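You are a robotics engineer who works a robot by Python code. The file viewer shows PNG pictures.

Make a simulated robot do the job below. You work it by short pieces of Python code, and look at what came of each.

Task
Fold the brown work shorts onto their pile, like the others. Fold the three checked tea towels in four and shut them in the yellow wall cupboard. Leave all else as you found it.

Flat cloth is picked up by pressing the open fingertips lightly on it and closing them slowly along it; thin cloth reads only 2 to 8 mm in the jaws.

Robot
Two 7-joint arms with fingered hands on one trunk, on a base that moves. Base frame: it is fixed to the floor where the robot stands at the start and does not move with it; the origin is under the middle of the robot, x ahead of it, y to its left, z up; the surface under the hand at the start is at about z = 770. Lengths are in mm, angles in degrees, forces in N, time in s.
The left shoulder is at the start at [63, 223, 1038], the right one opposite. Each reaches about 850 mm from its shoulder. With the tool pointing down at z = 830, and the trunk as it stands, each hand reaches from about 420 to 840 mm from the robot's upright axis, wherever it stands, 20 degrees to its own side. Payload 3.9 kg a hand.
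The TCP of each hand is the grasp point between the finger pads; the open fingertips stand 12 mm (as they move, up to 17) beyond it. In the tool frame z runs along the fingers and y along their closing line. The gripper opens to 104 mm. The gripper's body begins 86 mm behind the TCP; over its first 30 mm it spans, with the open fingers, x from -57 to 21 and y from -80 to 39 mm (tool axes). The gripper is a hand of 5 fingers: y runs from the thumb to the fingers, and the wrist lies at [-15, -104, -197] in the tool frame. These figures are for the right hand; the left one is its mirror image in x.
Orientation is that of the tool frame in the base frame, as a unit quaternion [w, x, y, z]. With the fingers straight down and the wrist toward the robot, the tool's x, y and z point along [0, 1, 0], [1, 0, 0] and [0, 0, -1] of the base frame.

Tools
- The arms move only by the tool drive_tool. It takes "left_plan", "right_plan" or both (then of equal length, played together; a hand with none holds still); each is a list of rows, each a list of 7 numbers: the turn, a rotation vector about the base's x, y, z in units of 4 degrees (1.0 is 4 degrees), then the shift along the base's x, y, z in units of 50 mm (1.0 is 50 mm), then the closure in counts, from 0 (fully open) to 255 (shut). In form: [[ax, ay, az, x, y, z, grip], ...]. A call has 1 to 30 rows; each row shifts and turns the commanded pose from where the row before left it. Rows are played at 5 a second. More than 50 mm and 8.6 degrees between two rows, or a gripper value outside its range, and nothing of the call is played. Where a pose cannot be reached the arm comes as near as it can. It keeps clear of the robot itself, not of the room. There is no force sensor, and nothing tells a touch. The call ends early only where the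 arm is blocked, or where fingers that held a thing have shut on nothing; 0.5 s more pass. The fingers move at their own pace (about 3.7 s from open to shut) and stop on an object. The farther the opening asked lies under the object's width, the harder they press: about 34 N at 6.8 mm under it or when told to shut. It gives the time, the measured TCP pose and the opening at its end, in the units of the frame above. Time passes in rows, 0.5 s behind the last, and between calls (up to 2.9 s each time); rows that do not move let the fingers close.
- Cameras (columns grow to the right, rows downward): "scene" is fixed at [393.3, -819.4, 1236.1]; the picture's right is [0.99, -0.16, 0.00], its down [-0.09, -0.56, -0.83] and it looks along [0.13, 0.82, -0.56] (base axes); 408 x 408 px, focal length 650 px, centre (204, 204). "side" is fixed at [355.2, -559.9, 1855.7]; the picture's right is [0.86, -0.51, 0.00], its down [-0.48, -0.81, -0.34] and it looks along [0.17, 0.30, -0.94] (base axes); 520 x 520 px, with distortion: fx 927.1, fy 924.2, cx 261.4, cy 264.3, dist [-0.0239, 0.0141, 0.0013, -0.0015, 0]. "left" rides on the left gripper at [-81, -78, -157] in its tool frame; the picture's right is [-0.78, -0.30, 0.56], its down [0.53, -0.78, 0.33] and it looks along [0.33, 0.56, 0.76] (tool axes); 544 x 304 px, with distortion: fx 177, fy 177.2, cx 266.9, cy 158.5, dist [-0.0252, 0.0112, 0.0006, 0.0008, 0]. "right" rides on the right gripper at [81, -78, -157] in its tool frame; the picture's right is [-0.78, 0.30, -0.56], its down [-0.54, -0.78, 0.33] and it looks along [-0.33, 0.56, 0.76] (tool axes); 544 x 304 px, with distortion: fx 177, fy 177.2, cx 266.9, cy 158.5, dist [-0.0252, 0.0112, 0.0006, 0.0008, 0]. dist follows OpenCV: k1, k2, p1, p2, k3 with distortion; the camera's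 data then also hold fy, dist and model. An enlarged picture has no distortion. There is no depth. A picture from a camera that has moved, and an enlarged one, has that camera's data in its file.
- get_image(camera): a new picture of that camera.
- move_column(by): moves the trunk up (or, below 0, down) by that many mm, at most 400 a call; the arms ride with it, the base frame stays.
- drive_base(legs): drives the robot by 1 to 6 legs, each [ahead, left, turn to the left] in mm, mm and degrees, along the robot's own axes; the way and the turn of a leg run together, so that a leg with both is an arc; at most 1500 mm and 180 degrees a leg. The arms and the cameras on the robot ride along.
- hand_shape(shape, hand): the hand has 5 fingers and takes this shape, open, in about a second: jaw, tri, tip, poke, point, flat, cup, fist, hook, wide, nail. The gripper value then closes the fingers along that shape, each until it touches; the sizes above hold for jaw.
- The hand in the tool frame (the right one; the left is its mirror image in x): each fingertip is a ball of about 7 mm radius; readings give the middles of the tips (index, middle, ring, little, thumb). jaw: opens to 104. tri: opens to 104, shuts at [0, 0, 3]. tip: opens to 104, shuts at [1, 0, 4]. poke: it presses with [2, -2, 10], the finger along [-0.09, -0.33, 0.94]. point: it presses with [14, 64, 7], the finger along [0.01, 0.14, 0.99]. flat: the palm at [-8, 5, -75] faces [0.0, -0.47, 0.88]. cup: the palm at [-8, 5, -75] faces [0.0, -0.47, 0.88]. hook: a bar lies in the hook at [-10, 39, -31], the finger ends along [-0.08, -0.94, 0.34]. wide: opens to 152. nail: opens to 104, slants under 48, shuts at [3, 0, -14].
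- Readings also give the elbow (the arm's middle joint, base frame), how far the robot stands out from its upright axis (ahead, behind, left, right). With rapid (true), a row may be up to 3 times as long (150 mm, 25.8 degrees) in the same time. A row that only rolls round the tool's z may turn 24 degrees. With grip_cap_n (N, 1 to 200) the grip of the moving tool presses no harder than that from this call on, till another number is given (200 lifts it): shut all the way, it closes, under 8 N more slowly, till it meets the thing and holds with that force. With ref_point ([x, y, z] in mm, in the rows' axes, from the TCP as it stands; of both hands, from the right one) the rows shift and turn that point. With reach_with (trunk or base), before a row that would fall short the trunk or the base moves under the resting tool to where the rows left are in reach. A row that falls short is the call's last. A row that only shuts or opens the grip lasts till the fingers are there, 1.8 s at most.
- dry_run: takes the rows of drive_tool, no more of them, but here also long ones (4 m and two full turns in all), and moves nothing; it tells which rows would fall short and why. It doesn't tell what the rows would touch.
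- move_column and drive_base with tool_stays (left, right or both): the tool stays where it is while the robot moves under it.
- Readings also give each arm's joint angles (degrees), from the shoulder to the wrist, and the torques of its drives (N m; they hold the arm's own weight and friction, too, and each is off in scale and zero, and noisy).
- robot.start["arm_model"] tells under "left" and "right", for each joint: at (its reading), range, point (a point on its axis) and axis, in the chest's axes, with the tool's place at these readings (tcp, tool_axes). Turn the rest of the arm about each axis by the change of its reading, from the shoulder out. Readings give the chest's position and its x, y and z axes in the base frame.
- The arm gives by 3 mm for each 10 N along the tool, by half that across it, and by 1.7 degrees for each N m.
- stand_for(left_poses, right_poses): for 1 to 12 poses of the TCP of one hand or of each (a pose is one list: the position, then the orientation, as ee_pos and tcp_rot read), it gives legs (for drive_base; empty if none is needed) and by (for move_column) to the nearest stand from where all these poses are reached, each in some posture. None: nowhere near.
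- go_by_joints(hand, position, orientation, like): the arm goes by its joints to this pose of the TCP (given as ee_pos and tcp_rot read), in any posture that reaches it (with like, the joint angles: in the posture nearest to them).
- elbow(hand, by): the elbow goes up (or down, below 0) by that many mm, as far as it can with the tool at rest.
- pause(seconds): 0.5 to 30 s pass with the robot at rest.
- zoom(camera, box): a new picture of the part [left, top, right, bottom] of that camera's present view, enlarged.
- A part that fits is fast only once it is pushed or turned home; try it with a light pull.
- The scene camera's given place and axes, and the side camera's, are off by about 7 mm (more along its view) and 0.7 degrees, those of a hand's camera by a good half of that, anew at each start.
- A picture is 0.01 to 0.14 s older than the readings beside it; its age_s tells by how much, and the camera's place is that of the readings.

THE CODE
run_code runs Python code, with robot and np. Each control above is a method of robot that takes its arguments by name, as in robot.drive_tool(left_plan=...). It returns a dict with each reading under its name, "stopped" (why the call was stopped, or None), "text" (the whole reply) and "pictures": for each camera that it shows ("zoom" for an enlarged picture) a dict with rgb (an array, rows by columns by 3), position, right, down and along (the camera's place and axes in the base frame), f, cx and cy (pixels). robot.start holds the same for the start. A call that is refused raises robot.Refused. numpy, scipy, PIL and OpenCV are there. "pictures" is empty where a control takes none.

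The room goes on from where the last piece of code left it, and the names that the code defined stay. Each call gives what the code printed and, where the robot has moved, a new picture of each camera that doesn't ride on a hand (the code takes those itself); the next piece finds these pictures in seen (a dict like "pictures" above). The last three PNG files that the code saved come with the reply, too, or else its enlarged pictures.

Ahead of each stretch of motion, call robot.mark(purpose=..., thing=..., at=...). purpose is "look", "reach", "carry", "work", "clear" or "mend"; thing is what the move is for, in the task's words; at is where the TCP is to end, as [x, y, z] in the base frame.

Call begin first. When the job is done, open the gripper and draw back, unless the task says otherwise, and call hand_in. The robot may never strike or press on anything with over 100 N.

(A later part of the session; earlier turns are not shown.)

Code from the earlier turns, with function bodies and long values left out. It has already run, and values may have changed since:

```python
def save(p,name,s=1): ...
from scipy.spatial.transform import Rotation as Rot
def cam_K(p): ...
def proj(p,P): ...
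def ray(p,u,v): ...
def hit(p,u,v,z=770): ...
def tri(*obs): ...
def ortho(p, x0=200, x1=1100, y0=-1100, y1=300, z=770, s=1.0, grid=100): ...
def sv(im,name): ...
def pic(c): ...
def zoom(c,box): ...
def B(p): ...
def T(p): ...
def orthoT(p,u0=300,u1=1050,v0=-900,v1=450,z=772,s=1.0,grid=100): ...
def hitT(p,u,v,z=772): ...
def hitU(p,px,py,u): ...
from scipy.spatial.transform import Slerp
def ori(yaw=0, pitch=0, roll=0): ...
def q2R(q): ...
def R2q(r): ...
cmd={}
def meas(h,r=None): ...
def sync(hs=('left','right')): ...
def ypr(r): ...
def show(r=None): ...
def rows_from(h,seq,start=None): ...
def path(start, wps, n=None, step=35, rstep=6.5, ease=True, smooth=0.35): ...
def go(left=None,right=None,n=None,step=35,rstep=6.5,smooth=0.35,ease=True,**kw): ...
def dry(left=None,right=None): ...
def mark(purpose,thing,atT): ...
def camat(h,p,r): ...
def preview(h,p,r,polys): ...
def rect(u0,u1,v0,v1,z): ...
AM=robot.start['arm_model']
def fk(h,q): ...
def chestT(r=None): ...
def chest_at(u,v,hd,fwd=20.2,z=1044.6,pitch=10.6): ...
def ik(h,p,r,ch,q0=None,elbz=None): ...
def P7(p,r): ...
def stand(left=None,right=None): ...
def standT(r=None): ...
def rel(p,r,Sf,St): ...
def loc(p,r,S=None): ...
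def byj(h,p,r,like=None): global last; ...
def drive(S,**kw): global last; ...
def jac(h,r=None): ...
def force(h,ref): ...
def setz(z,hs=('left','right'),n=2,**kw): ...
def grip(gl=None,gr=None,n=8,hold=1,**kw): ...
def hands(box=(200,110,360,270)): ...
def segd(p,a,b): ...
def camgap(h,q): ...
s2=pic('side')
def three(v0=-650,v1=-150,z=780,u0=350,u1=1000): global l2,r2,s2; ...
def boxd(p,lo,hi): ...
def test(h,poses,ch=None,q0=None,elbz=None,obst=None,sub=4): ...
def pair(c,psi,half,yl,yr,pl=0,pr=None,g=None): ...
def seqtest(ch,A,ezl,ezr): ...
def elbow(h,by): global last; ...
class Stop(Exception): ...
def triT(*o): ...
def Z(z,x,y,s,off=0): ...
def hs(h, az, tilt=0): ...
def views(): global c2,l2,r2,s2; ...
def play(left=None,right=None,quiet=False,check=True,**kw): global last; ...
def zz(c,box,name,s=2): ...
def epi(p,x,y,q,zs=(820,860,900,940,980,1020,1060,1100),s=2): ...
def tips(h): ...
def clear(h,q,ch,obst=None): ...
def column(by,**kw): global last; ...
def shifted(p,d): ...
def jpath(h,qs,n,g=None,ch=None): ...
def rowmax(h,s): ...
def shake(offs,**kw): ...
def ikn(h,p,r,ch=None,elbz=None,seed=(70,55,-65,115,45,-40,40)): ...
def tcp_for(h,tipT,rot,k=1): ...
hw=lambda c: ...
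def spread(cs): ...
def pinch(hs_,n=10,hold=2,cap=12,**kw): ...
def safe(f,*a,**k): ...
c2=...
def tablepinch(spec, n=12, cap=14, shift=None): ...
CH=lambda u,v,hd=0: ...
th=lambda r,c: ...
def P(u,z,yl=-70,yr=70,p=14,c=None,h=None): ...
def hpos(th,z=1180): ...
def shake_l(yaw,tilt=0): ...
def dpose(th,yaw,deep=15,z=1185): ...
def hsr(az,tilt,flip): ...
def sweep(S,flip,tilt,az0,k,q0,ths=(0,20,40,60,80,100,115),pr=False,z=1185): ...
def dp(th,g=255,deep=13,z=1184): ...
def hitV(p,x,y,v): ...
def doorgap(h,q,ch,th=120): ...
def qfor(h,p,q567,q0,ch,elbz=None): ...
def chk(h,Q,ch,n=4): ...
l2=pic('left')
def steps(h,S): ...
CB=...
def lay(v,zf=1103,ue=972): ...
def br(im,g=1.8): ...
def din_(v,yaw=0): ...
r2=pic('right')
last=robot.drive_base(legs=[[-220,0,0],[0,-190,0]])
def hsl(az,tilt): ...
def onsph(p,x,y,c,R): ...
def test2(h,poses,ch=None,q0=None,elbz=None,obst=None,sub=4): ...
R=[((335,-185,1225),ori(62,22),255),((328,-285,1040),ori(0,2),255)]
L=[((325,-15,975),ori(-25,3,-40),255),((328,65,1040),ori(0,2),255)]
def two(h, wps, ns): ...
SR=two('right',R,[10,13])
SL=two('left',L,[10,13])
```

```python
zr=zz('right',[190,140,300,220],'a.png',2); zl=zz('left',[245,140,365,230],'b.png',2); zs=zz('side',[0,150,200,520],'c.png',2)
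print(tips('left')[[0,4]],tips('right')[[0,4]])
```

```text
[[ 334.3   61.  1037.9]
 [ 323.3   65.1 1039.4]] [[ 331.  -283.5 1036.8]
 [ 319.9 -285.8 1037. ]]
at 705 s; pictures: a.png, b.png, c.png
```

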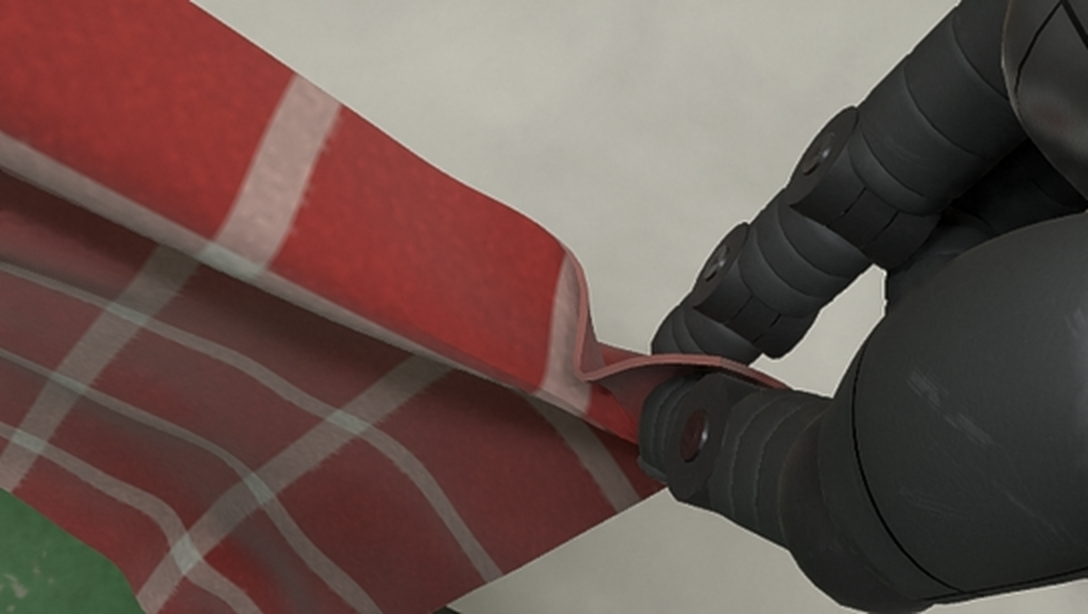

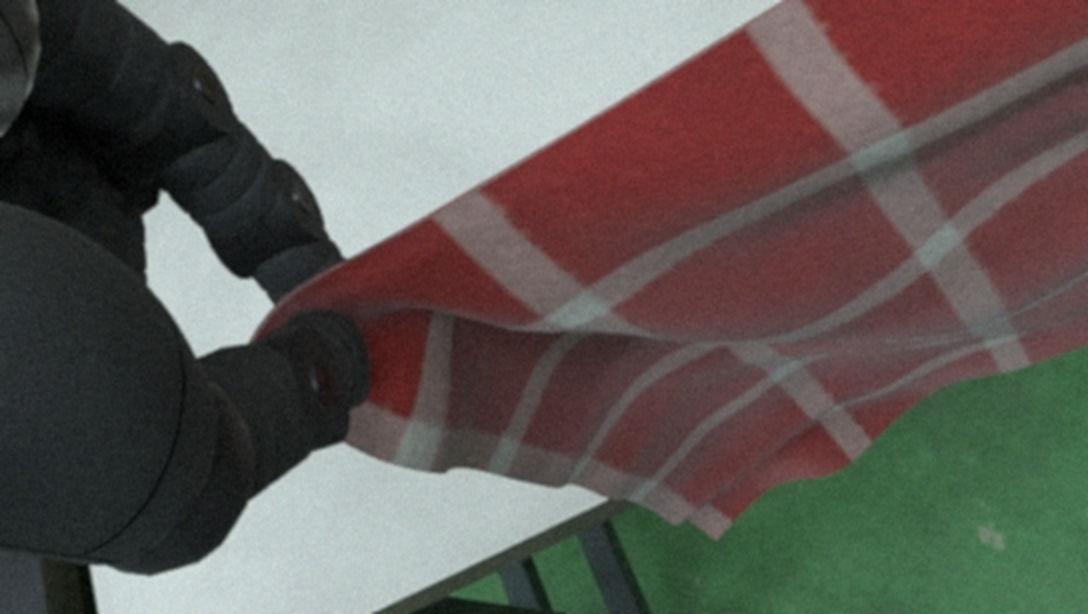

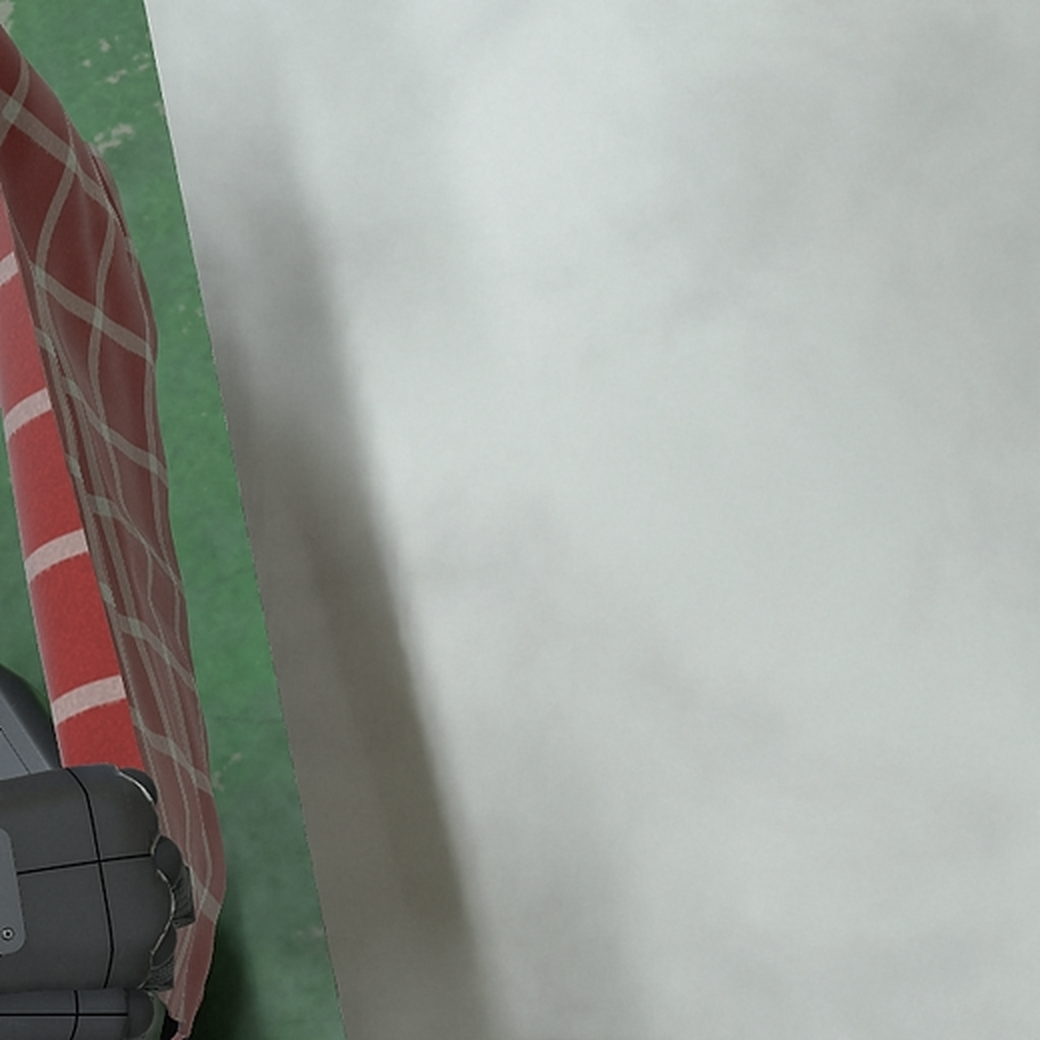

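```python
for nm,p,(x,y) in [('corner',zr,(790,387)),('kink',zr,(720,358)),('low',zr,(585,378)),('stripe top',zr,(570,255)),('stripe2 top',zr,(318,88)),('x stripe1 y33',zr,(565,400)),('stripe2 y33',zr,(232,262))]:
    print(nm,hitU(p,x/2,y/2,325.5),hitT(p,x/2,y/2,1048))
# common stripes in both cams
for (a,b) in [((935,135),(60,78)),((790,218),(60,78)),((935,135),(222,178))]:
    print(triT((l2,a[0]/2,a[1]/2),(r2,b[0]/2,b[1]/2)))
for x,y in [(455,205),(775,15),(260,335)]: print(hitT(zl,x/2,y/2,1048))
for x,y in [(680,287),(790,218),(920,137)]: print('L',hitT(l2,x/2,y/2,1045))
for x,y in [(428,305),(340,248),(226,176),(72,82)]: print('R',hitT(r2,x/2,y/2,1045))
```

```text
corner [ 325.5 -288.5 1058. ] [ 331.4 -294.6 1048. ]
kink [ 325.5 -279.  1054.8] [ 329.4 -282.6 1048. ]
low [ 325.5 -272.6 1030.1] [ 316.7 -265.2 1048. ]
stripe top [ 325.5 -253.9 1056.7] [ 330.6 -257.  1048. ]
stripe2 top [ 325.5 -217.9 1058.4] [ 331.7 -218.9 1048. ]
x stripe1 y33 [ 325.5 -274.8 1020.6] [ 312.7 -263.7 1048. ]
stripe2 y33 [ 325.5 -225.4 1004.7] [ 307.  -220.6 1048. ]
(array([ 313.9, -101.3, 1072. ]), [0.9, 0.9])
(array([ 333.7,  -72.9, 1038.8]), [0.4, 0.4])
(array([ 332.8, -124.2, 1038.7]), [1.3, 1.3])
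[ 330.1   28.6 1048. ]
[ 329.1  -21.4 1048. ]
[ 328.8   65.7 1048. ]
L [ 329.3  -21.2 1045. ]
L [ 329.8  -70.6 1045. ]
L [ 330.2 -116.8 1045. ]
R [ 331.6 -218.4 1045. ]
R [ 332.3 -174.3 1045. ]
R [ 332.4 -127.4 1045. ]
R [ 331.7  -80.  1045. ]
at 705 s; pictures: none, as the robot has not moved
```

```python
mark('work','red tea towel: lay it flat for the first fold',(660,68,842))
vl,vr=68,-290
W=[(335,970,0),(440,915,0),(560,868,8),(660,842,18)]
SR=two('right',[((u,vr,z),ori(0,p),255) for u,z,p in W],[5,6,6,6]); SL=two('left',[((u,vl,z),ori(0,p),255) for u,z,p in W],[5,6,6,6])
print(steps('right',SR))
safe(play,left=SL,right=SR)
views()
```

```text
(np.float64(1.8), np.float64(28.6))
t 709.9 stopped: None
  left [659.6  67.7 841.6] ypr [ 0.2 17.9  0. ] w 6.0 err [-0.4 -0.3 -0.4] elb [ 211.3  176.5 1037. ] q [ 60.9  17.2 -56.3  46.1  22.5 -36.1  38.5]
  right [ 660.  -290.9  842.1] ypr [ 0.2 18.1  0.1] w 0.0 err [-0.  -0.9  0.1] elb [ 222.9 -425.9 1051. ] q [ 64.5  16.5 -67.2  46.2  23.3 -36.   48.6]
  base [ -84.5 -130.3] 0.1 chest [-103.2 -128.3 1190.5] trunk [-305.0, 87.0]
at 710 s; pictures: scene, side, a.png, b.png
```

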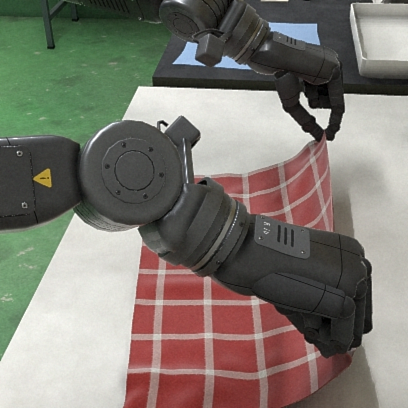

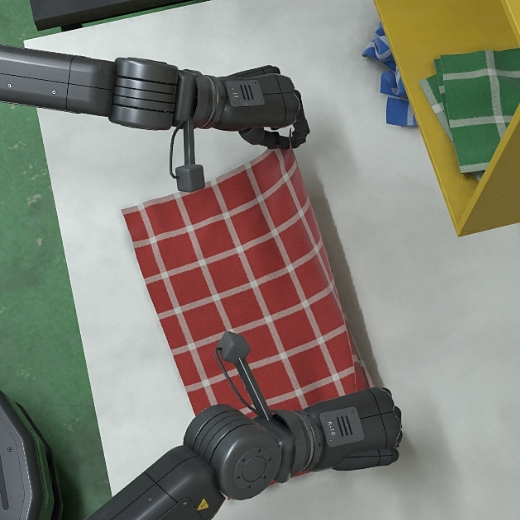

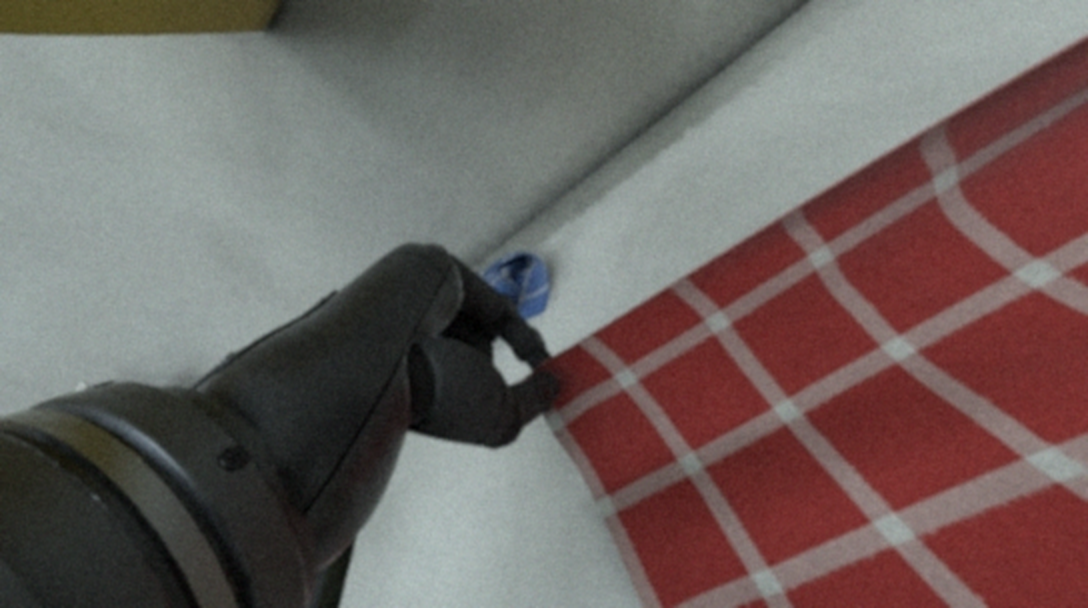

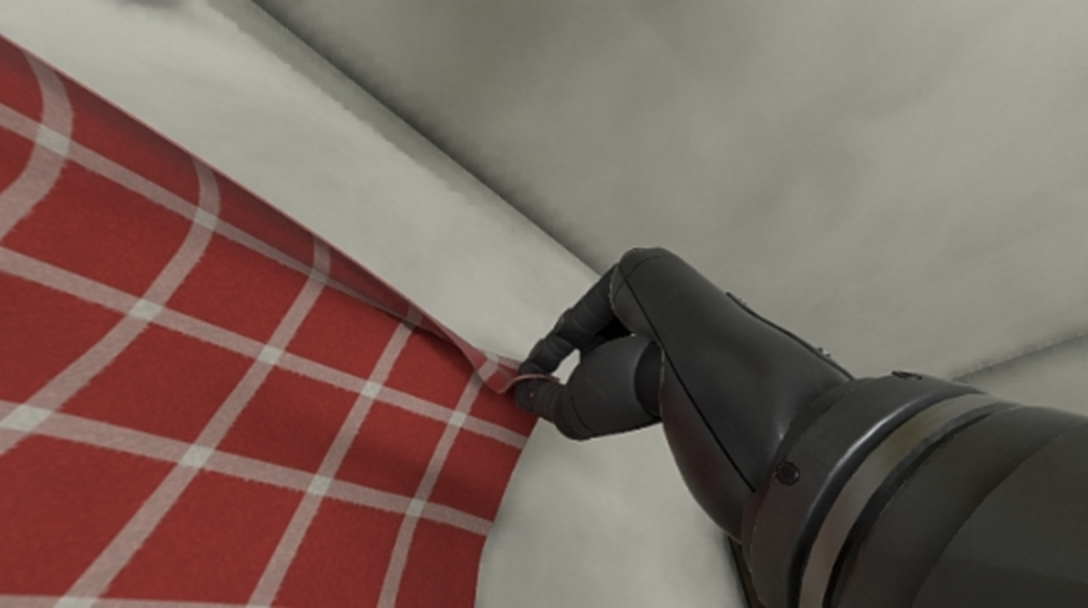

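```python
o1=orthoT(s2,380,760,-380,140,774,2,50); sv(o1,'a.png')
o2=orthoT(c2,380,760,-380,140,774,2,50); sv(o2,'b.png')
zr=zz('right',[190,140,300,220],'c.png',2)
```

```text
at 710 s; pictures: a.png, b.png, c.png
```

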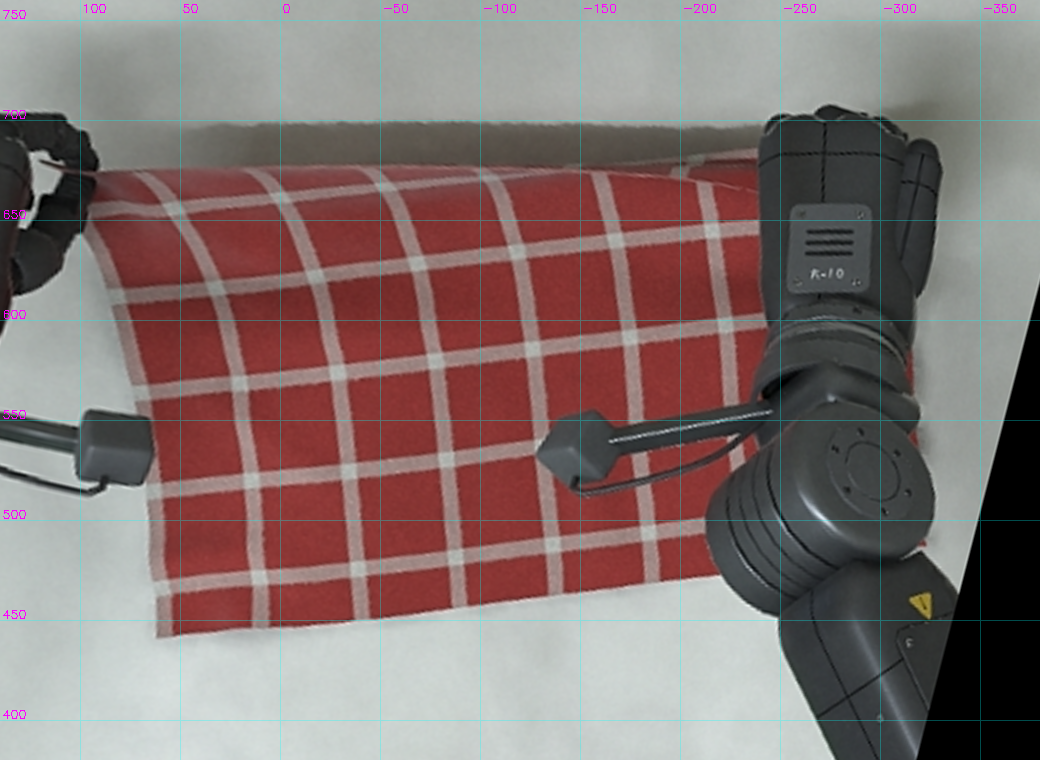

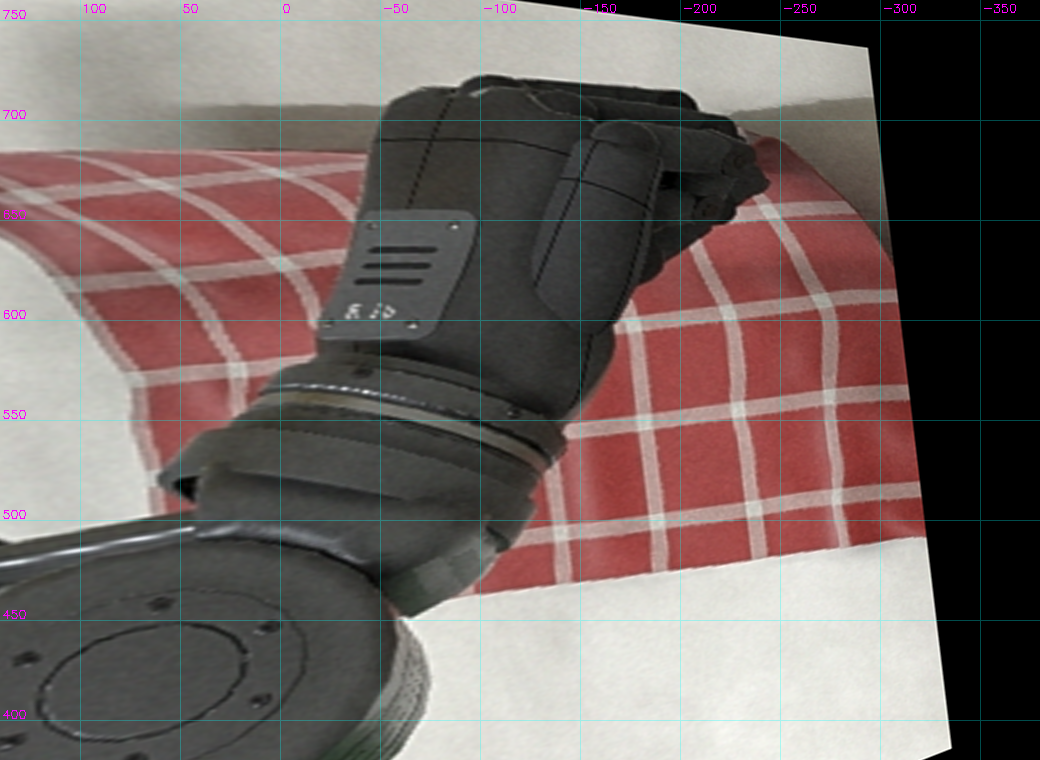

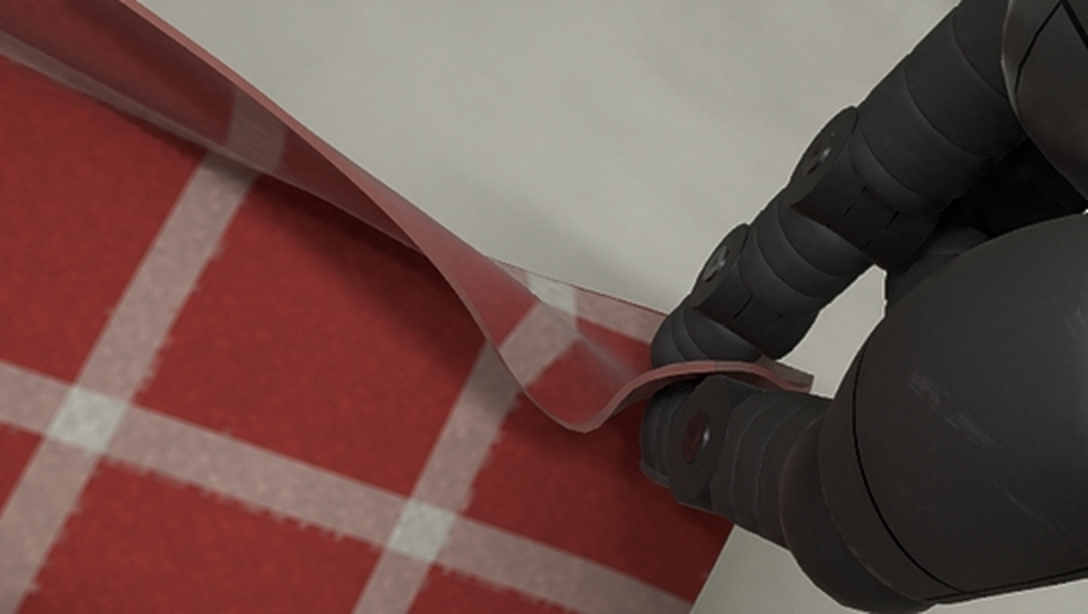

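```python
o1=orthoT(l2,380,760,-380,140,774,2,50); sv(o1,'a.png')
o2=orthoT(r2,380,760,-380,140,774,2,50); sv(o2,'b.png')
```

```text
at 710 s; pictures: a.png, b.png
```

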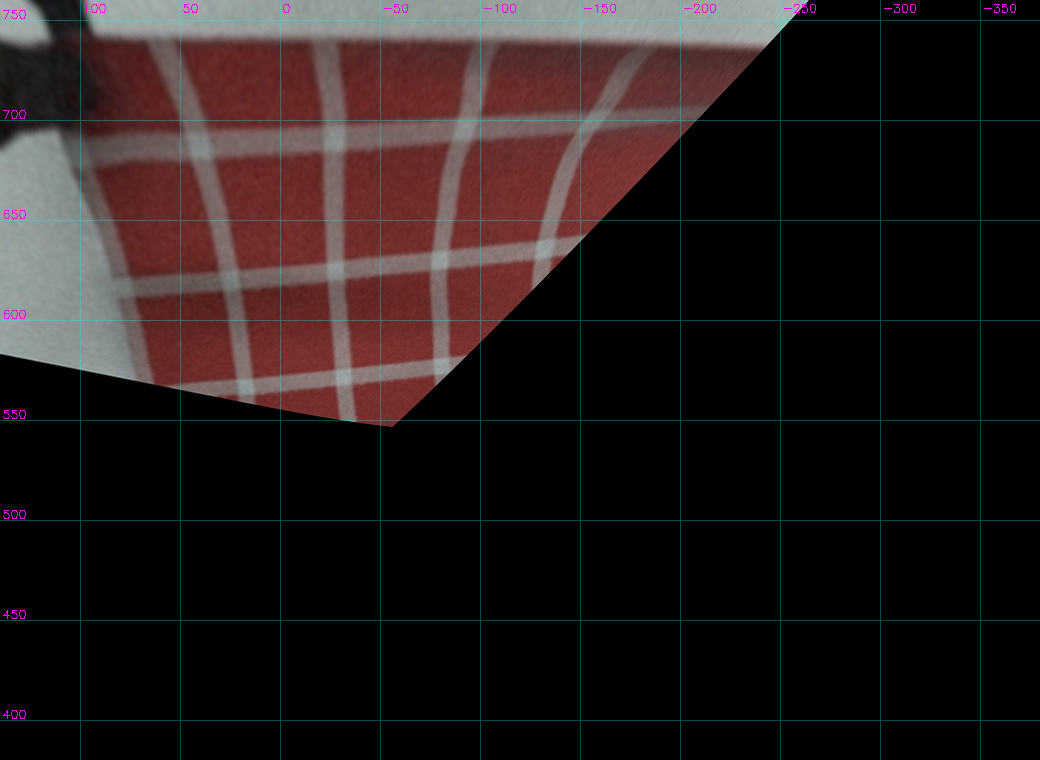

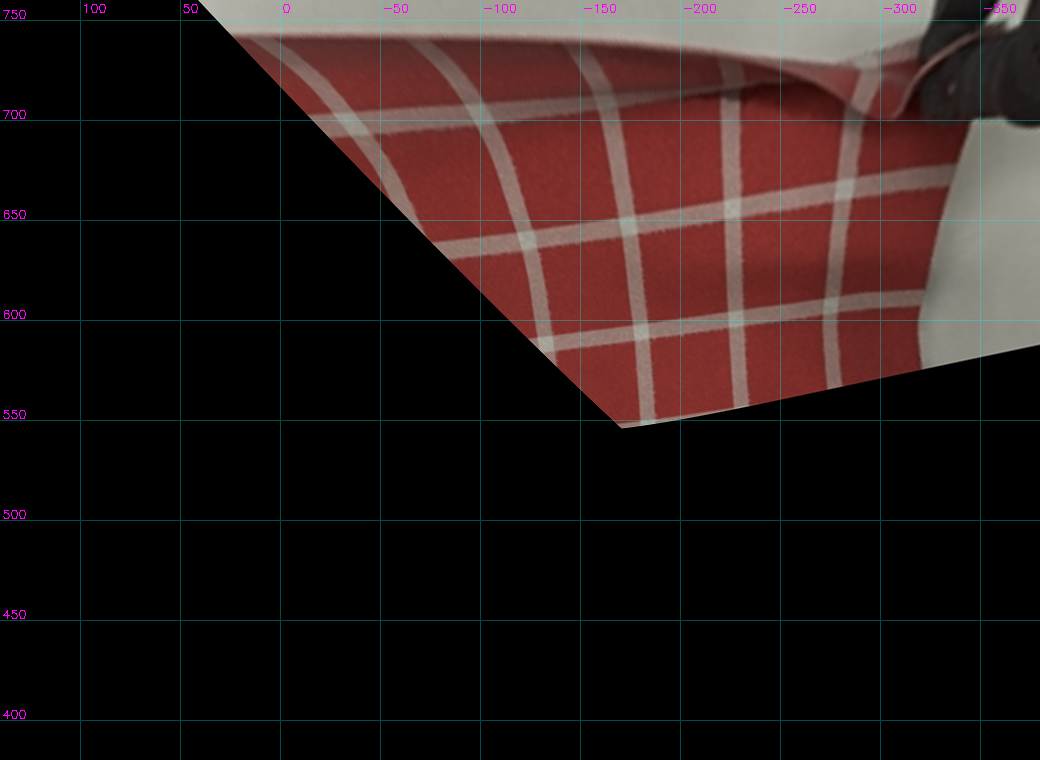

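```python
mark('work','red tea towel: first fold',(456,43,792))
SL=two('left',[((590,59,845),ori(6,24),255),((520,51,836),ori(7.5,32),255),((474,45,818),ori(7.5,37),255)],[5,5,4])
SR=two('right',[((628,-295,845),ori(6,24),255),((567,-302,836),ori(7.5,32),255),((522,-308,818),ori(7.5,37),255)],[5,5,4])
q=test2('right',[SR[-1],((504,-310,792),ori(7.5,38),255)])
```

```text
r [ 522. -308.  818.] e 0.0 q [ 31.  36. -51.  89. -24. -33.  75.] elb [  83. -528.  957.] cam 107 cup/table [213  62] door 432
   r [ 504. -310.  792.] e 0.0 q [ 25.  34. -48.  89. -33. -30.  80.] elb [  60. -522.  940.] cam 107 cup/table [333  35] door 541
at 710 s; pictures: none, as the robot has not moved
```

```python
safe(play,left=SL,right=SR)
views()
sv(orthoT(s2,380,760,-380,140,774,2,50),'c.png')
```

```text
t 714.0 stopped: None
  left [473.7  45.8 818.1] ypr [ 7.5 36.9 -0. ] w 6.0 err [-0.3  0.8  0.1] elb [ 61.3 252.9 933. ] q [ 25.9  31.6 -52.9  98.8 -33.3 -57.2  80.3]
  right [ 522.2 -308.9  817.5] ypr [ 7.5 37.1  0.2] w 0.0 err [ 0.2 -0.9 -0.5] elb [  83.2 -529.7  959. ] q [ 31.6  35.8 -52.1  89.1 -24.7 -32.8  76.2]
  base [ -84.5 -130.3] 0.1 chest [-105.4 -128.7 1191.1] trunk [-305.0, 87.0]
at 714 s; pictures: scene, side, a.png, b.png, c.png
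```

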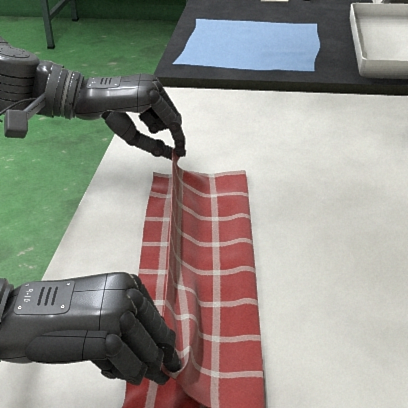

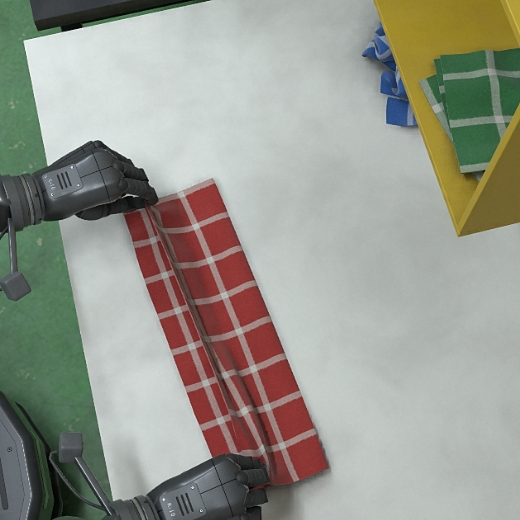

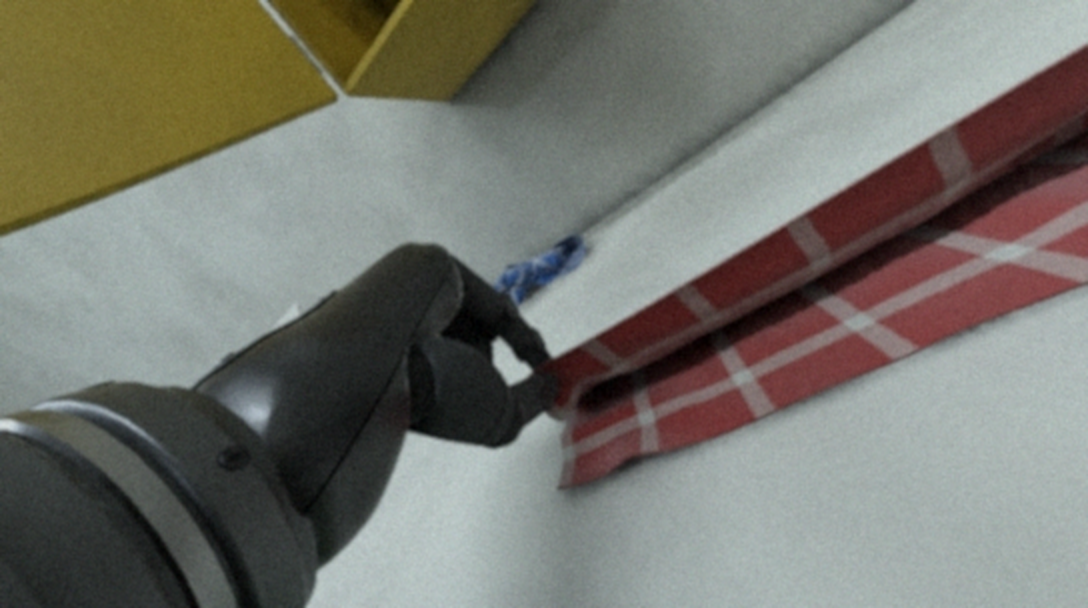

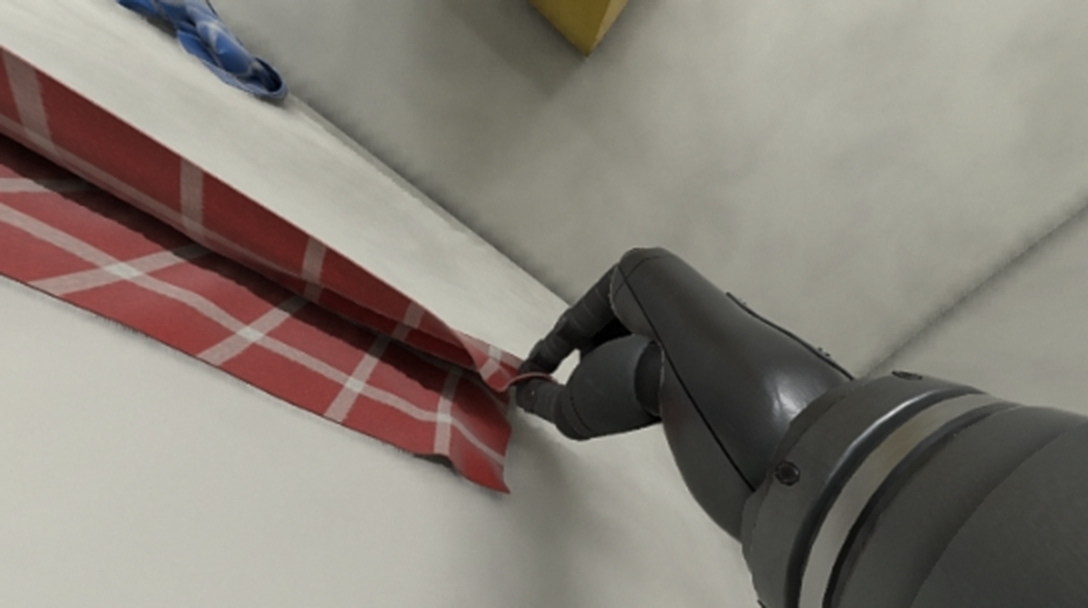

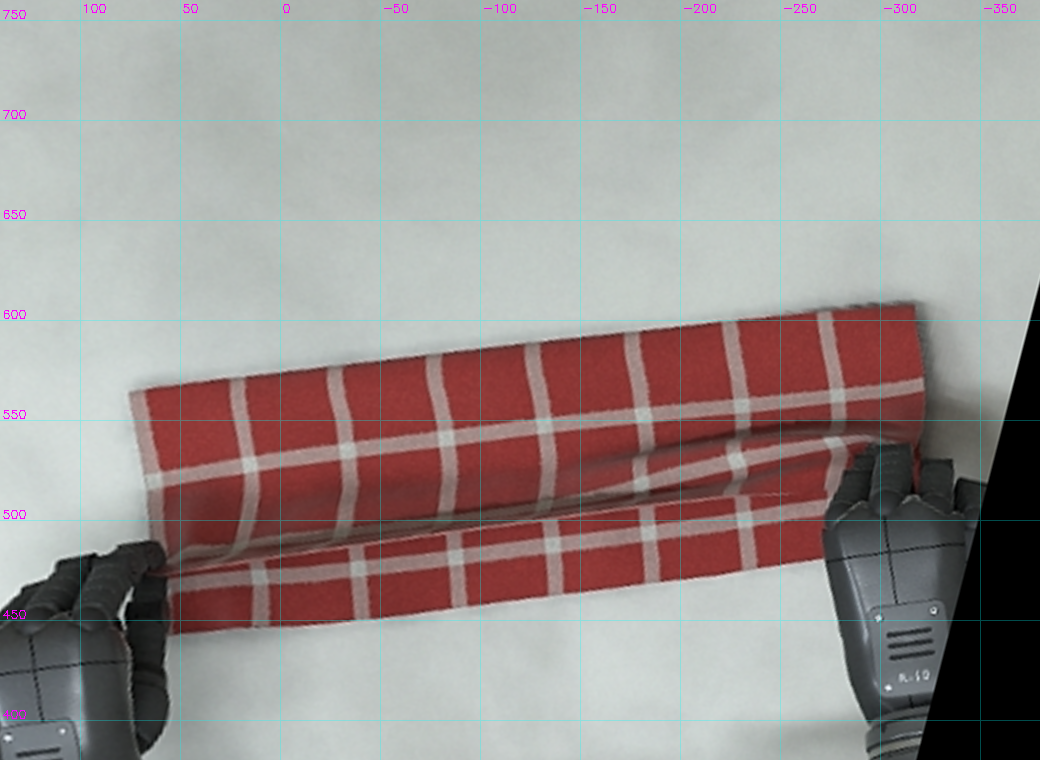

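```python
SL=two('left',[((452,43,792),ori(7.5,39),255)],[5]); SR=two('right',[((500,-311,792),ori(7.5,39),255)],[5])
safe(play,left=SL,right=SR)
views()
sv(orthoT(s2,380,760,-380,140,774,2,50),'c.png')
```

```text
t 715.5 stopped: None
  left [451.7  43.6 792. ] ypr [ 7.4 39.   0.1] w 6.0 err [-0.3  0.6  0. ] elb [ 39.3 249.7 922. ] q [ 21.   31.  -53.4  97.7 -42.4 -56.   86.2]
  right [ 499.9 -311.6  792.3] ypr [ 7.7 39.3  0.1] w 0.0 err [-0.1 -0.6  0.3] elb [  53.1 -522.8  937. ] q [ 23.8  34.2 -47.1  88.9 -36.6 -29.5  81.9]
  base [ -84.5 -130.3] 0.1 chest [-106.  -128.7 1191.1] trunk [-305.0, 87.0]
at 716 s; pictures: scene, side, a.png, b.png, c.png
```

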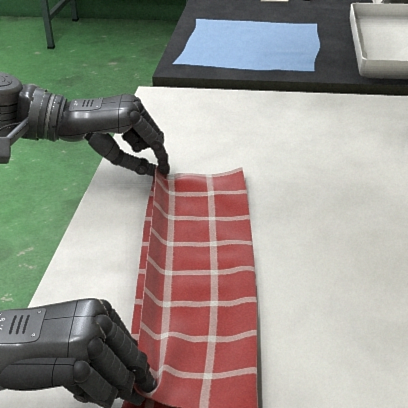

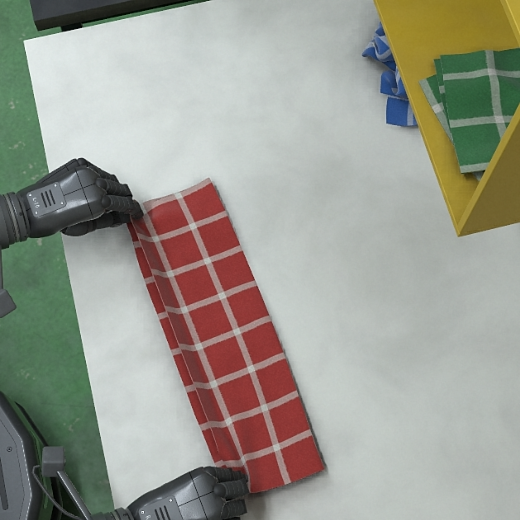

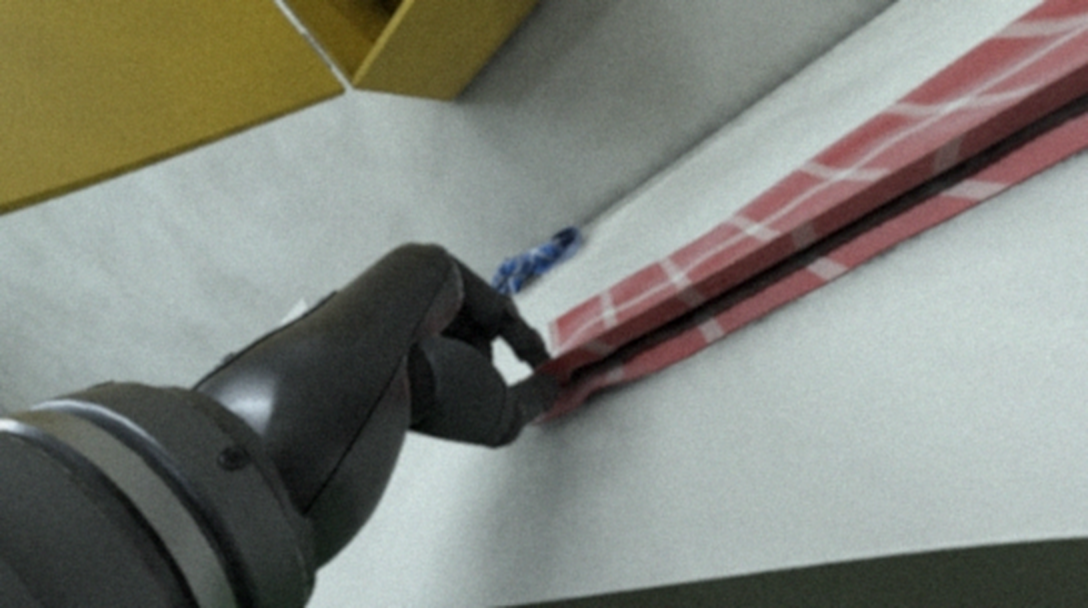

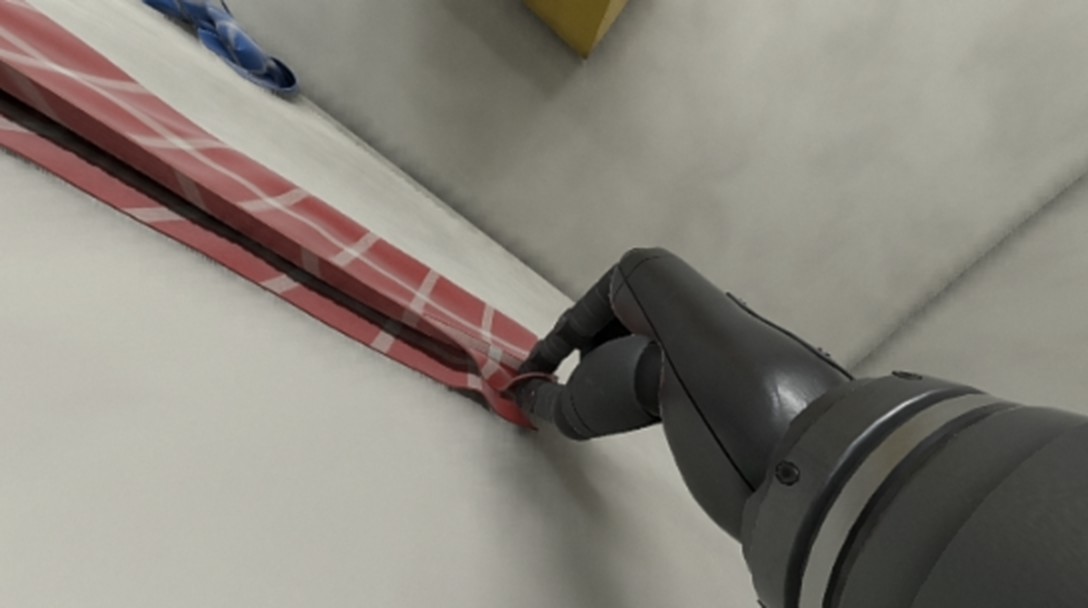

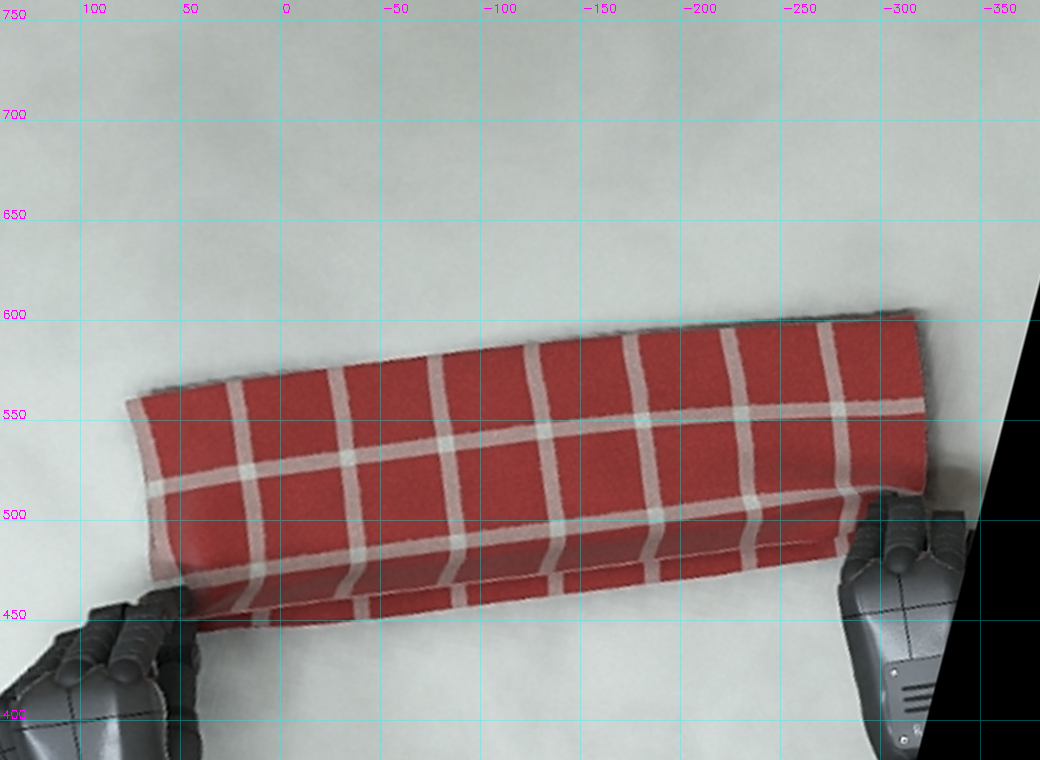

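```python
def thumb_tcp(tip,r,y=-22.0): return np.array(tip,float)-r.apply([0,y,3])
def swivel(c0,a0,c1,a1,half,yl0,yl1,yr0,yr1,z=780.5,n=20,pl=20,pr=20,g=185,y=-22):
    SL=[];SR=[]
    for i in range(n+1):
        t=i/n; t=t-0.35*np.sin(2*np.pi*t)/(2*np.pi)
        c=np.array(c0)+(np.array(c1)-np.array(c0))*t; a=np.radians(a0+(a1-a0)*t); d=np.array([-np.sin(a),np.cos(a)])
        rl=ori(yl0+(yl1-yl0)*t,pl); rr=ori(yr0+(yr1-yr0)*t,pr)
        SL.append((thumb_tcp([*(c+half*d),z],rl,y),rl,g)); SR.append((thumb_tcp([*(c-half*d),z],rr,y),rr,g))
    return SL,SR
SL,SR=swivel((526,-128),7,(525,-135),-90,110,25,-55,60,-20)
test2('left',SL[::5]); test2('right',SR[::5])
```

```text
l [530. -11. 791.] e 0.0 q [ 39.   8. -48.  72. -22. -73.  73.] elb [139. 125. 937.] cam 107 cup/table [282  39] door 288
   l [568. -18. 791.] e 0.0 q [ 43.  11. -49.  67. -12. -55.  63.] elb [155. 145. 954.] cam 107 cup/table [254  53] door 270
   l [617. -54. 791.] e 0.0 q [ 55.  11. -60.  48.  20. -27.  35.] elb [ 199.  140. 1003.] cam 107 cup/table [216  53] door 229
   l [ 644. -111.  791.] e 15.7 q [ 65.  -6. -41.   7.  93. -25. -70.] elb [ 230.   48. 1061.] cam 107 cup/table [197  53] door 223
   l [ 646. -151.  791.] e 42.0 q [ 66.  -8. -42.   7.  99. -31. -83.] elb [ 230.   38. 1064.] cam 107 cup/table [197  59] door 230
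   r [ 549. -220.  791.] e 0.0 q [  72.   22. -104.   43.  -16.   32.   89.] elb [ 225. -455. 1081.] cam 107 cup/table [250  40] door 453
   r [ 517. -223.  791.] e 0.0 q [  76.   32. -112.   71.  -13.    2.   98.] elb [ 209. -507. 1105.] cam 107 cup/table [258  53] door 457
   r [ 471. -207.  791.] e 0.0 q [  76.   32. -115.   92.   -2.  -40.  102.] elb [ 209. -507. 1105.] cam 107 cup/table [291  53] door 471
   r [ 441. -171.  791.] e 0.0 q [  70.   20. -109.   94.    6.  -76.  109.] elb [ 224. -442. 1069.] cam 107 cup/table [331  53] door 413
   r [ 433. -142.  791.] e 0.0 q [  66.    9. -105.   85.   11.  -91.  114.] elb [ 227. -379. 1047.] cam 107 cup/table [356  53] door 359
at 716 s; pictures: none, as the robot has not moved
```

```python
SL,SR=swivel((526,-128),7,(513,-148),-70,100,20,-50,55,-10,pl=28,pr=22)
ch=CH(30,-20)
ql=test2('left',SL[::5],ch=ch); qr=test2('right',SR[::5],ch=ch)
a=np.radians(20); d=np.array([np.cos(a),np.sin(a),0]); E0=np.array([330,-215,0.])
P=lambda s,z: E0+d*s+[0,0,z]
F=[(P(-40,790),ori(20,60),120),(P(14,776),ori(20,65),120),(P(40,830),ori(20,35),255),(P(130,865),ori(20,10),255),(P(300,850),ori(20,0),255),(P(376,795),ori(20,-8),255)]
test2('right',F,ch=ch,q0=qr)
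```

```text
l [531. -23. 793.] e 0.0 q [ 25.  -1. -57.  85. -44. -83.  77.] elb [187. 181. 892.] cam 107 cup/table [290  36] door 224
   l [555. -31. 793.] e 0.0 q [ 28.   5. -58.  87. -36. -70.  72.] elb [202. 215. 899.] cam 107 cup/table [275  48] door 239
   l [589. -57. 793.] e 0.0 q [ 36.  11. -61.  83. -19. -48.  62.] elb [237. 250. 924.] cam 107 cup/table [245  48] door 185
   l [612. -98. 793.] e 0.0 q [ 50.  13. -74.  72.   4. -25.  51.] elb [291. 261. 976.] cam 107 cup/table [221  48] door 112
   l [ 619. -128.  793.] e 0.0 q [ 64.  10. -94.  60.  22.  -6.  50.] elb [ 335.  241. 1034.] cam 107 cup/table [210  48] door 63
   r [ 549. -211.  792.] e 0.0 q [ 65.  53. -98.  82. -21.  18.  87.] elb [ 238. -489. 1091.] cam 107 cup/table [253  38] door 438
   r [ 524. -218.  792.] e 0.0 q [ 63.  58. -99.  96. -20.  -2.  90.] elb [ 212. -509. 1097.] cam 107 cup/table [259  52] door 454
   r [ 485. -216.  792.] e 0.0 q [ 56.  61. -98. 112. -18. -34.  94.] elb [ 191. -517. 1085.] cam 107 cup/table [288  52] door 468
   r [ 453. -201.  792.] e 0.0 q [ 49.  54. -96. 121. -18. -67.  99.] elb [ 202. -493. 1047.] cam 107 cup/table [324  52] door 452
   r [ 438. -186.  792.] e 0.0 q [ 46.  45. -94. 122. -17. -86. 102.] elb [ 217. -459. 1012.] cam 107 cup/table [350  52] door 416
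   r [ 292. -229.  790.] e 0.0 q [  30.   60. -119.  109.  -97.  -89.  136.] elb [ 125. -515. 1026.] cam 107 cup/table [408  44] door 477
   r [ 343. -210.  776.] e 0.0 q [  32.   52. -115.   99.  -95.  -89.  139.] elb [ 149. -490. 1001.] cam 107 cup/table [512  43] door 572
   r [ 368. -201.  830.] e 0.0 q [  51.   68. -114.  132.  -55.  -59.  113.] elb [ 148. -538. 1092.] cam 107 cup/table [420  55] door 519
   r [ 452. -171.  865.] e 0.0 q [  83.   56. -112.  127.   17.  -52.   83.] elb [ 245. -501. 1152.] cam 107 cup/table [285  94] door 413
   r [ 612. -112.  850.] e 0.0 q [  89.   28. -112.   83.   58.  -40.   56.] elb [ 345. -378. 1168.] cam 107 cup/table [144 123] door 276
   r [683. -86. 795.] e 0.0 q [  78.    7. -104.   37.   85.  -42.   17.] elb [ 365. -259. 1107.] cam 107 cup/table [97 69] door 226
at 716 s; pictures: none, as the robot has not moved
```

```python
mark('clear','red tea towel',(410,38,850))
def rel(h,g=185,dy=11):
    p,r,_=cmd[h]; return [(p+r.apply([0,dy,0])*min(1,i/4),r,255+(g-255)*min(1,i/4)) for i in range(1,6)]
S={}
for h,yaw2,pit,dv in (('left',25,28,-25),('right',35,24,0)):
    a_=rel(h); p,r,g=a_[-1]; bk=Rot.from_euler('z',7.5,degrees=True).apply([-1,0,0])
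    S[h]=a_+path(a_[-1],[(p+bk*42+[0,0,6],r,g),(p+bk*50+[0,dv,55],ori(yaw2,pit),g)],8)
safe(play,**S)
s2=pic('side'); sv(orthoT(s2,380,760,-380,140,776,2,50),'c.png')
```

```text
t 718.6 stopped: None
  left [410.4  12.7 854.4] ypr [24.9 28.2  0.2] w 26.0 err [-0.5  0.1  0.5] elb [ 64.6 187.3 903. ] q [ 24.1  18.9 -50.2 109.7 -33.2 -89.9  70. ]
  right [ 458.6 -317.6  854. ] ypr [34.9 24.2  0.1] w 28.8 err [-0.3 -1.2  0.1] elb [ 112.  -615.1 1107. ] q [ 67.   57.2 -93.1  98.5  23.9 -12.   52.9]
  base [ -84.5 -130.3] 0.1 chest [-105.3 -129.7 1190.1] trunk [-305.0, 87.0]
at 719 s; pictures: scene, side, c.png
```

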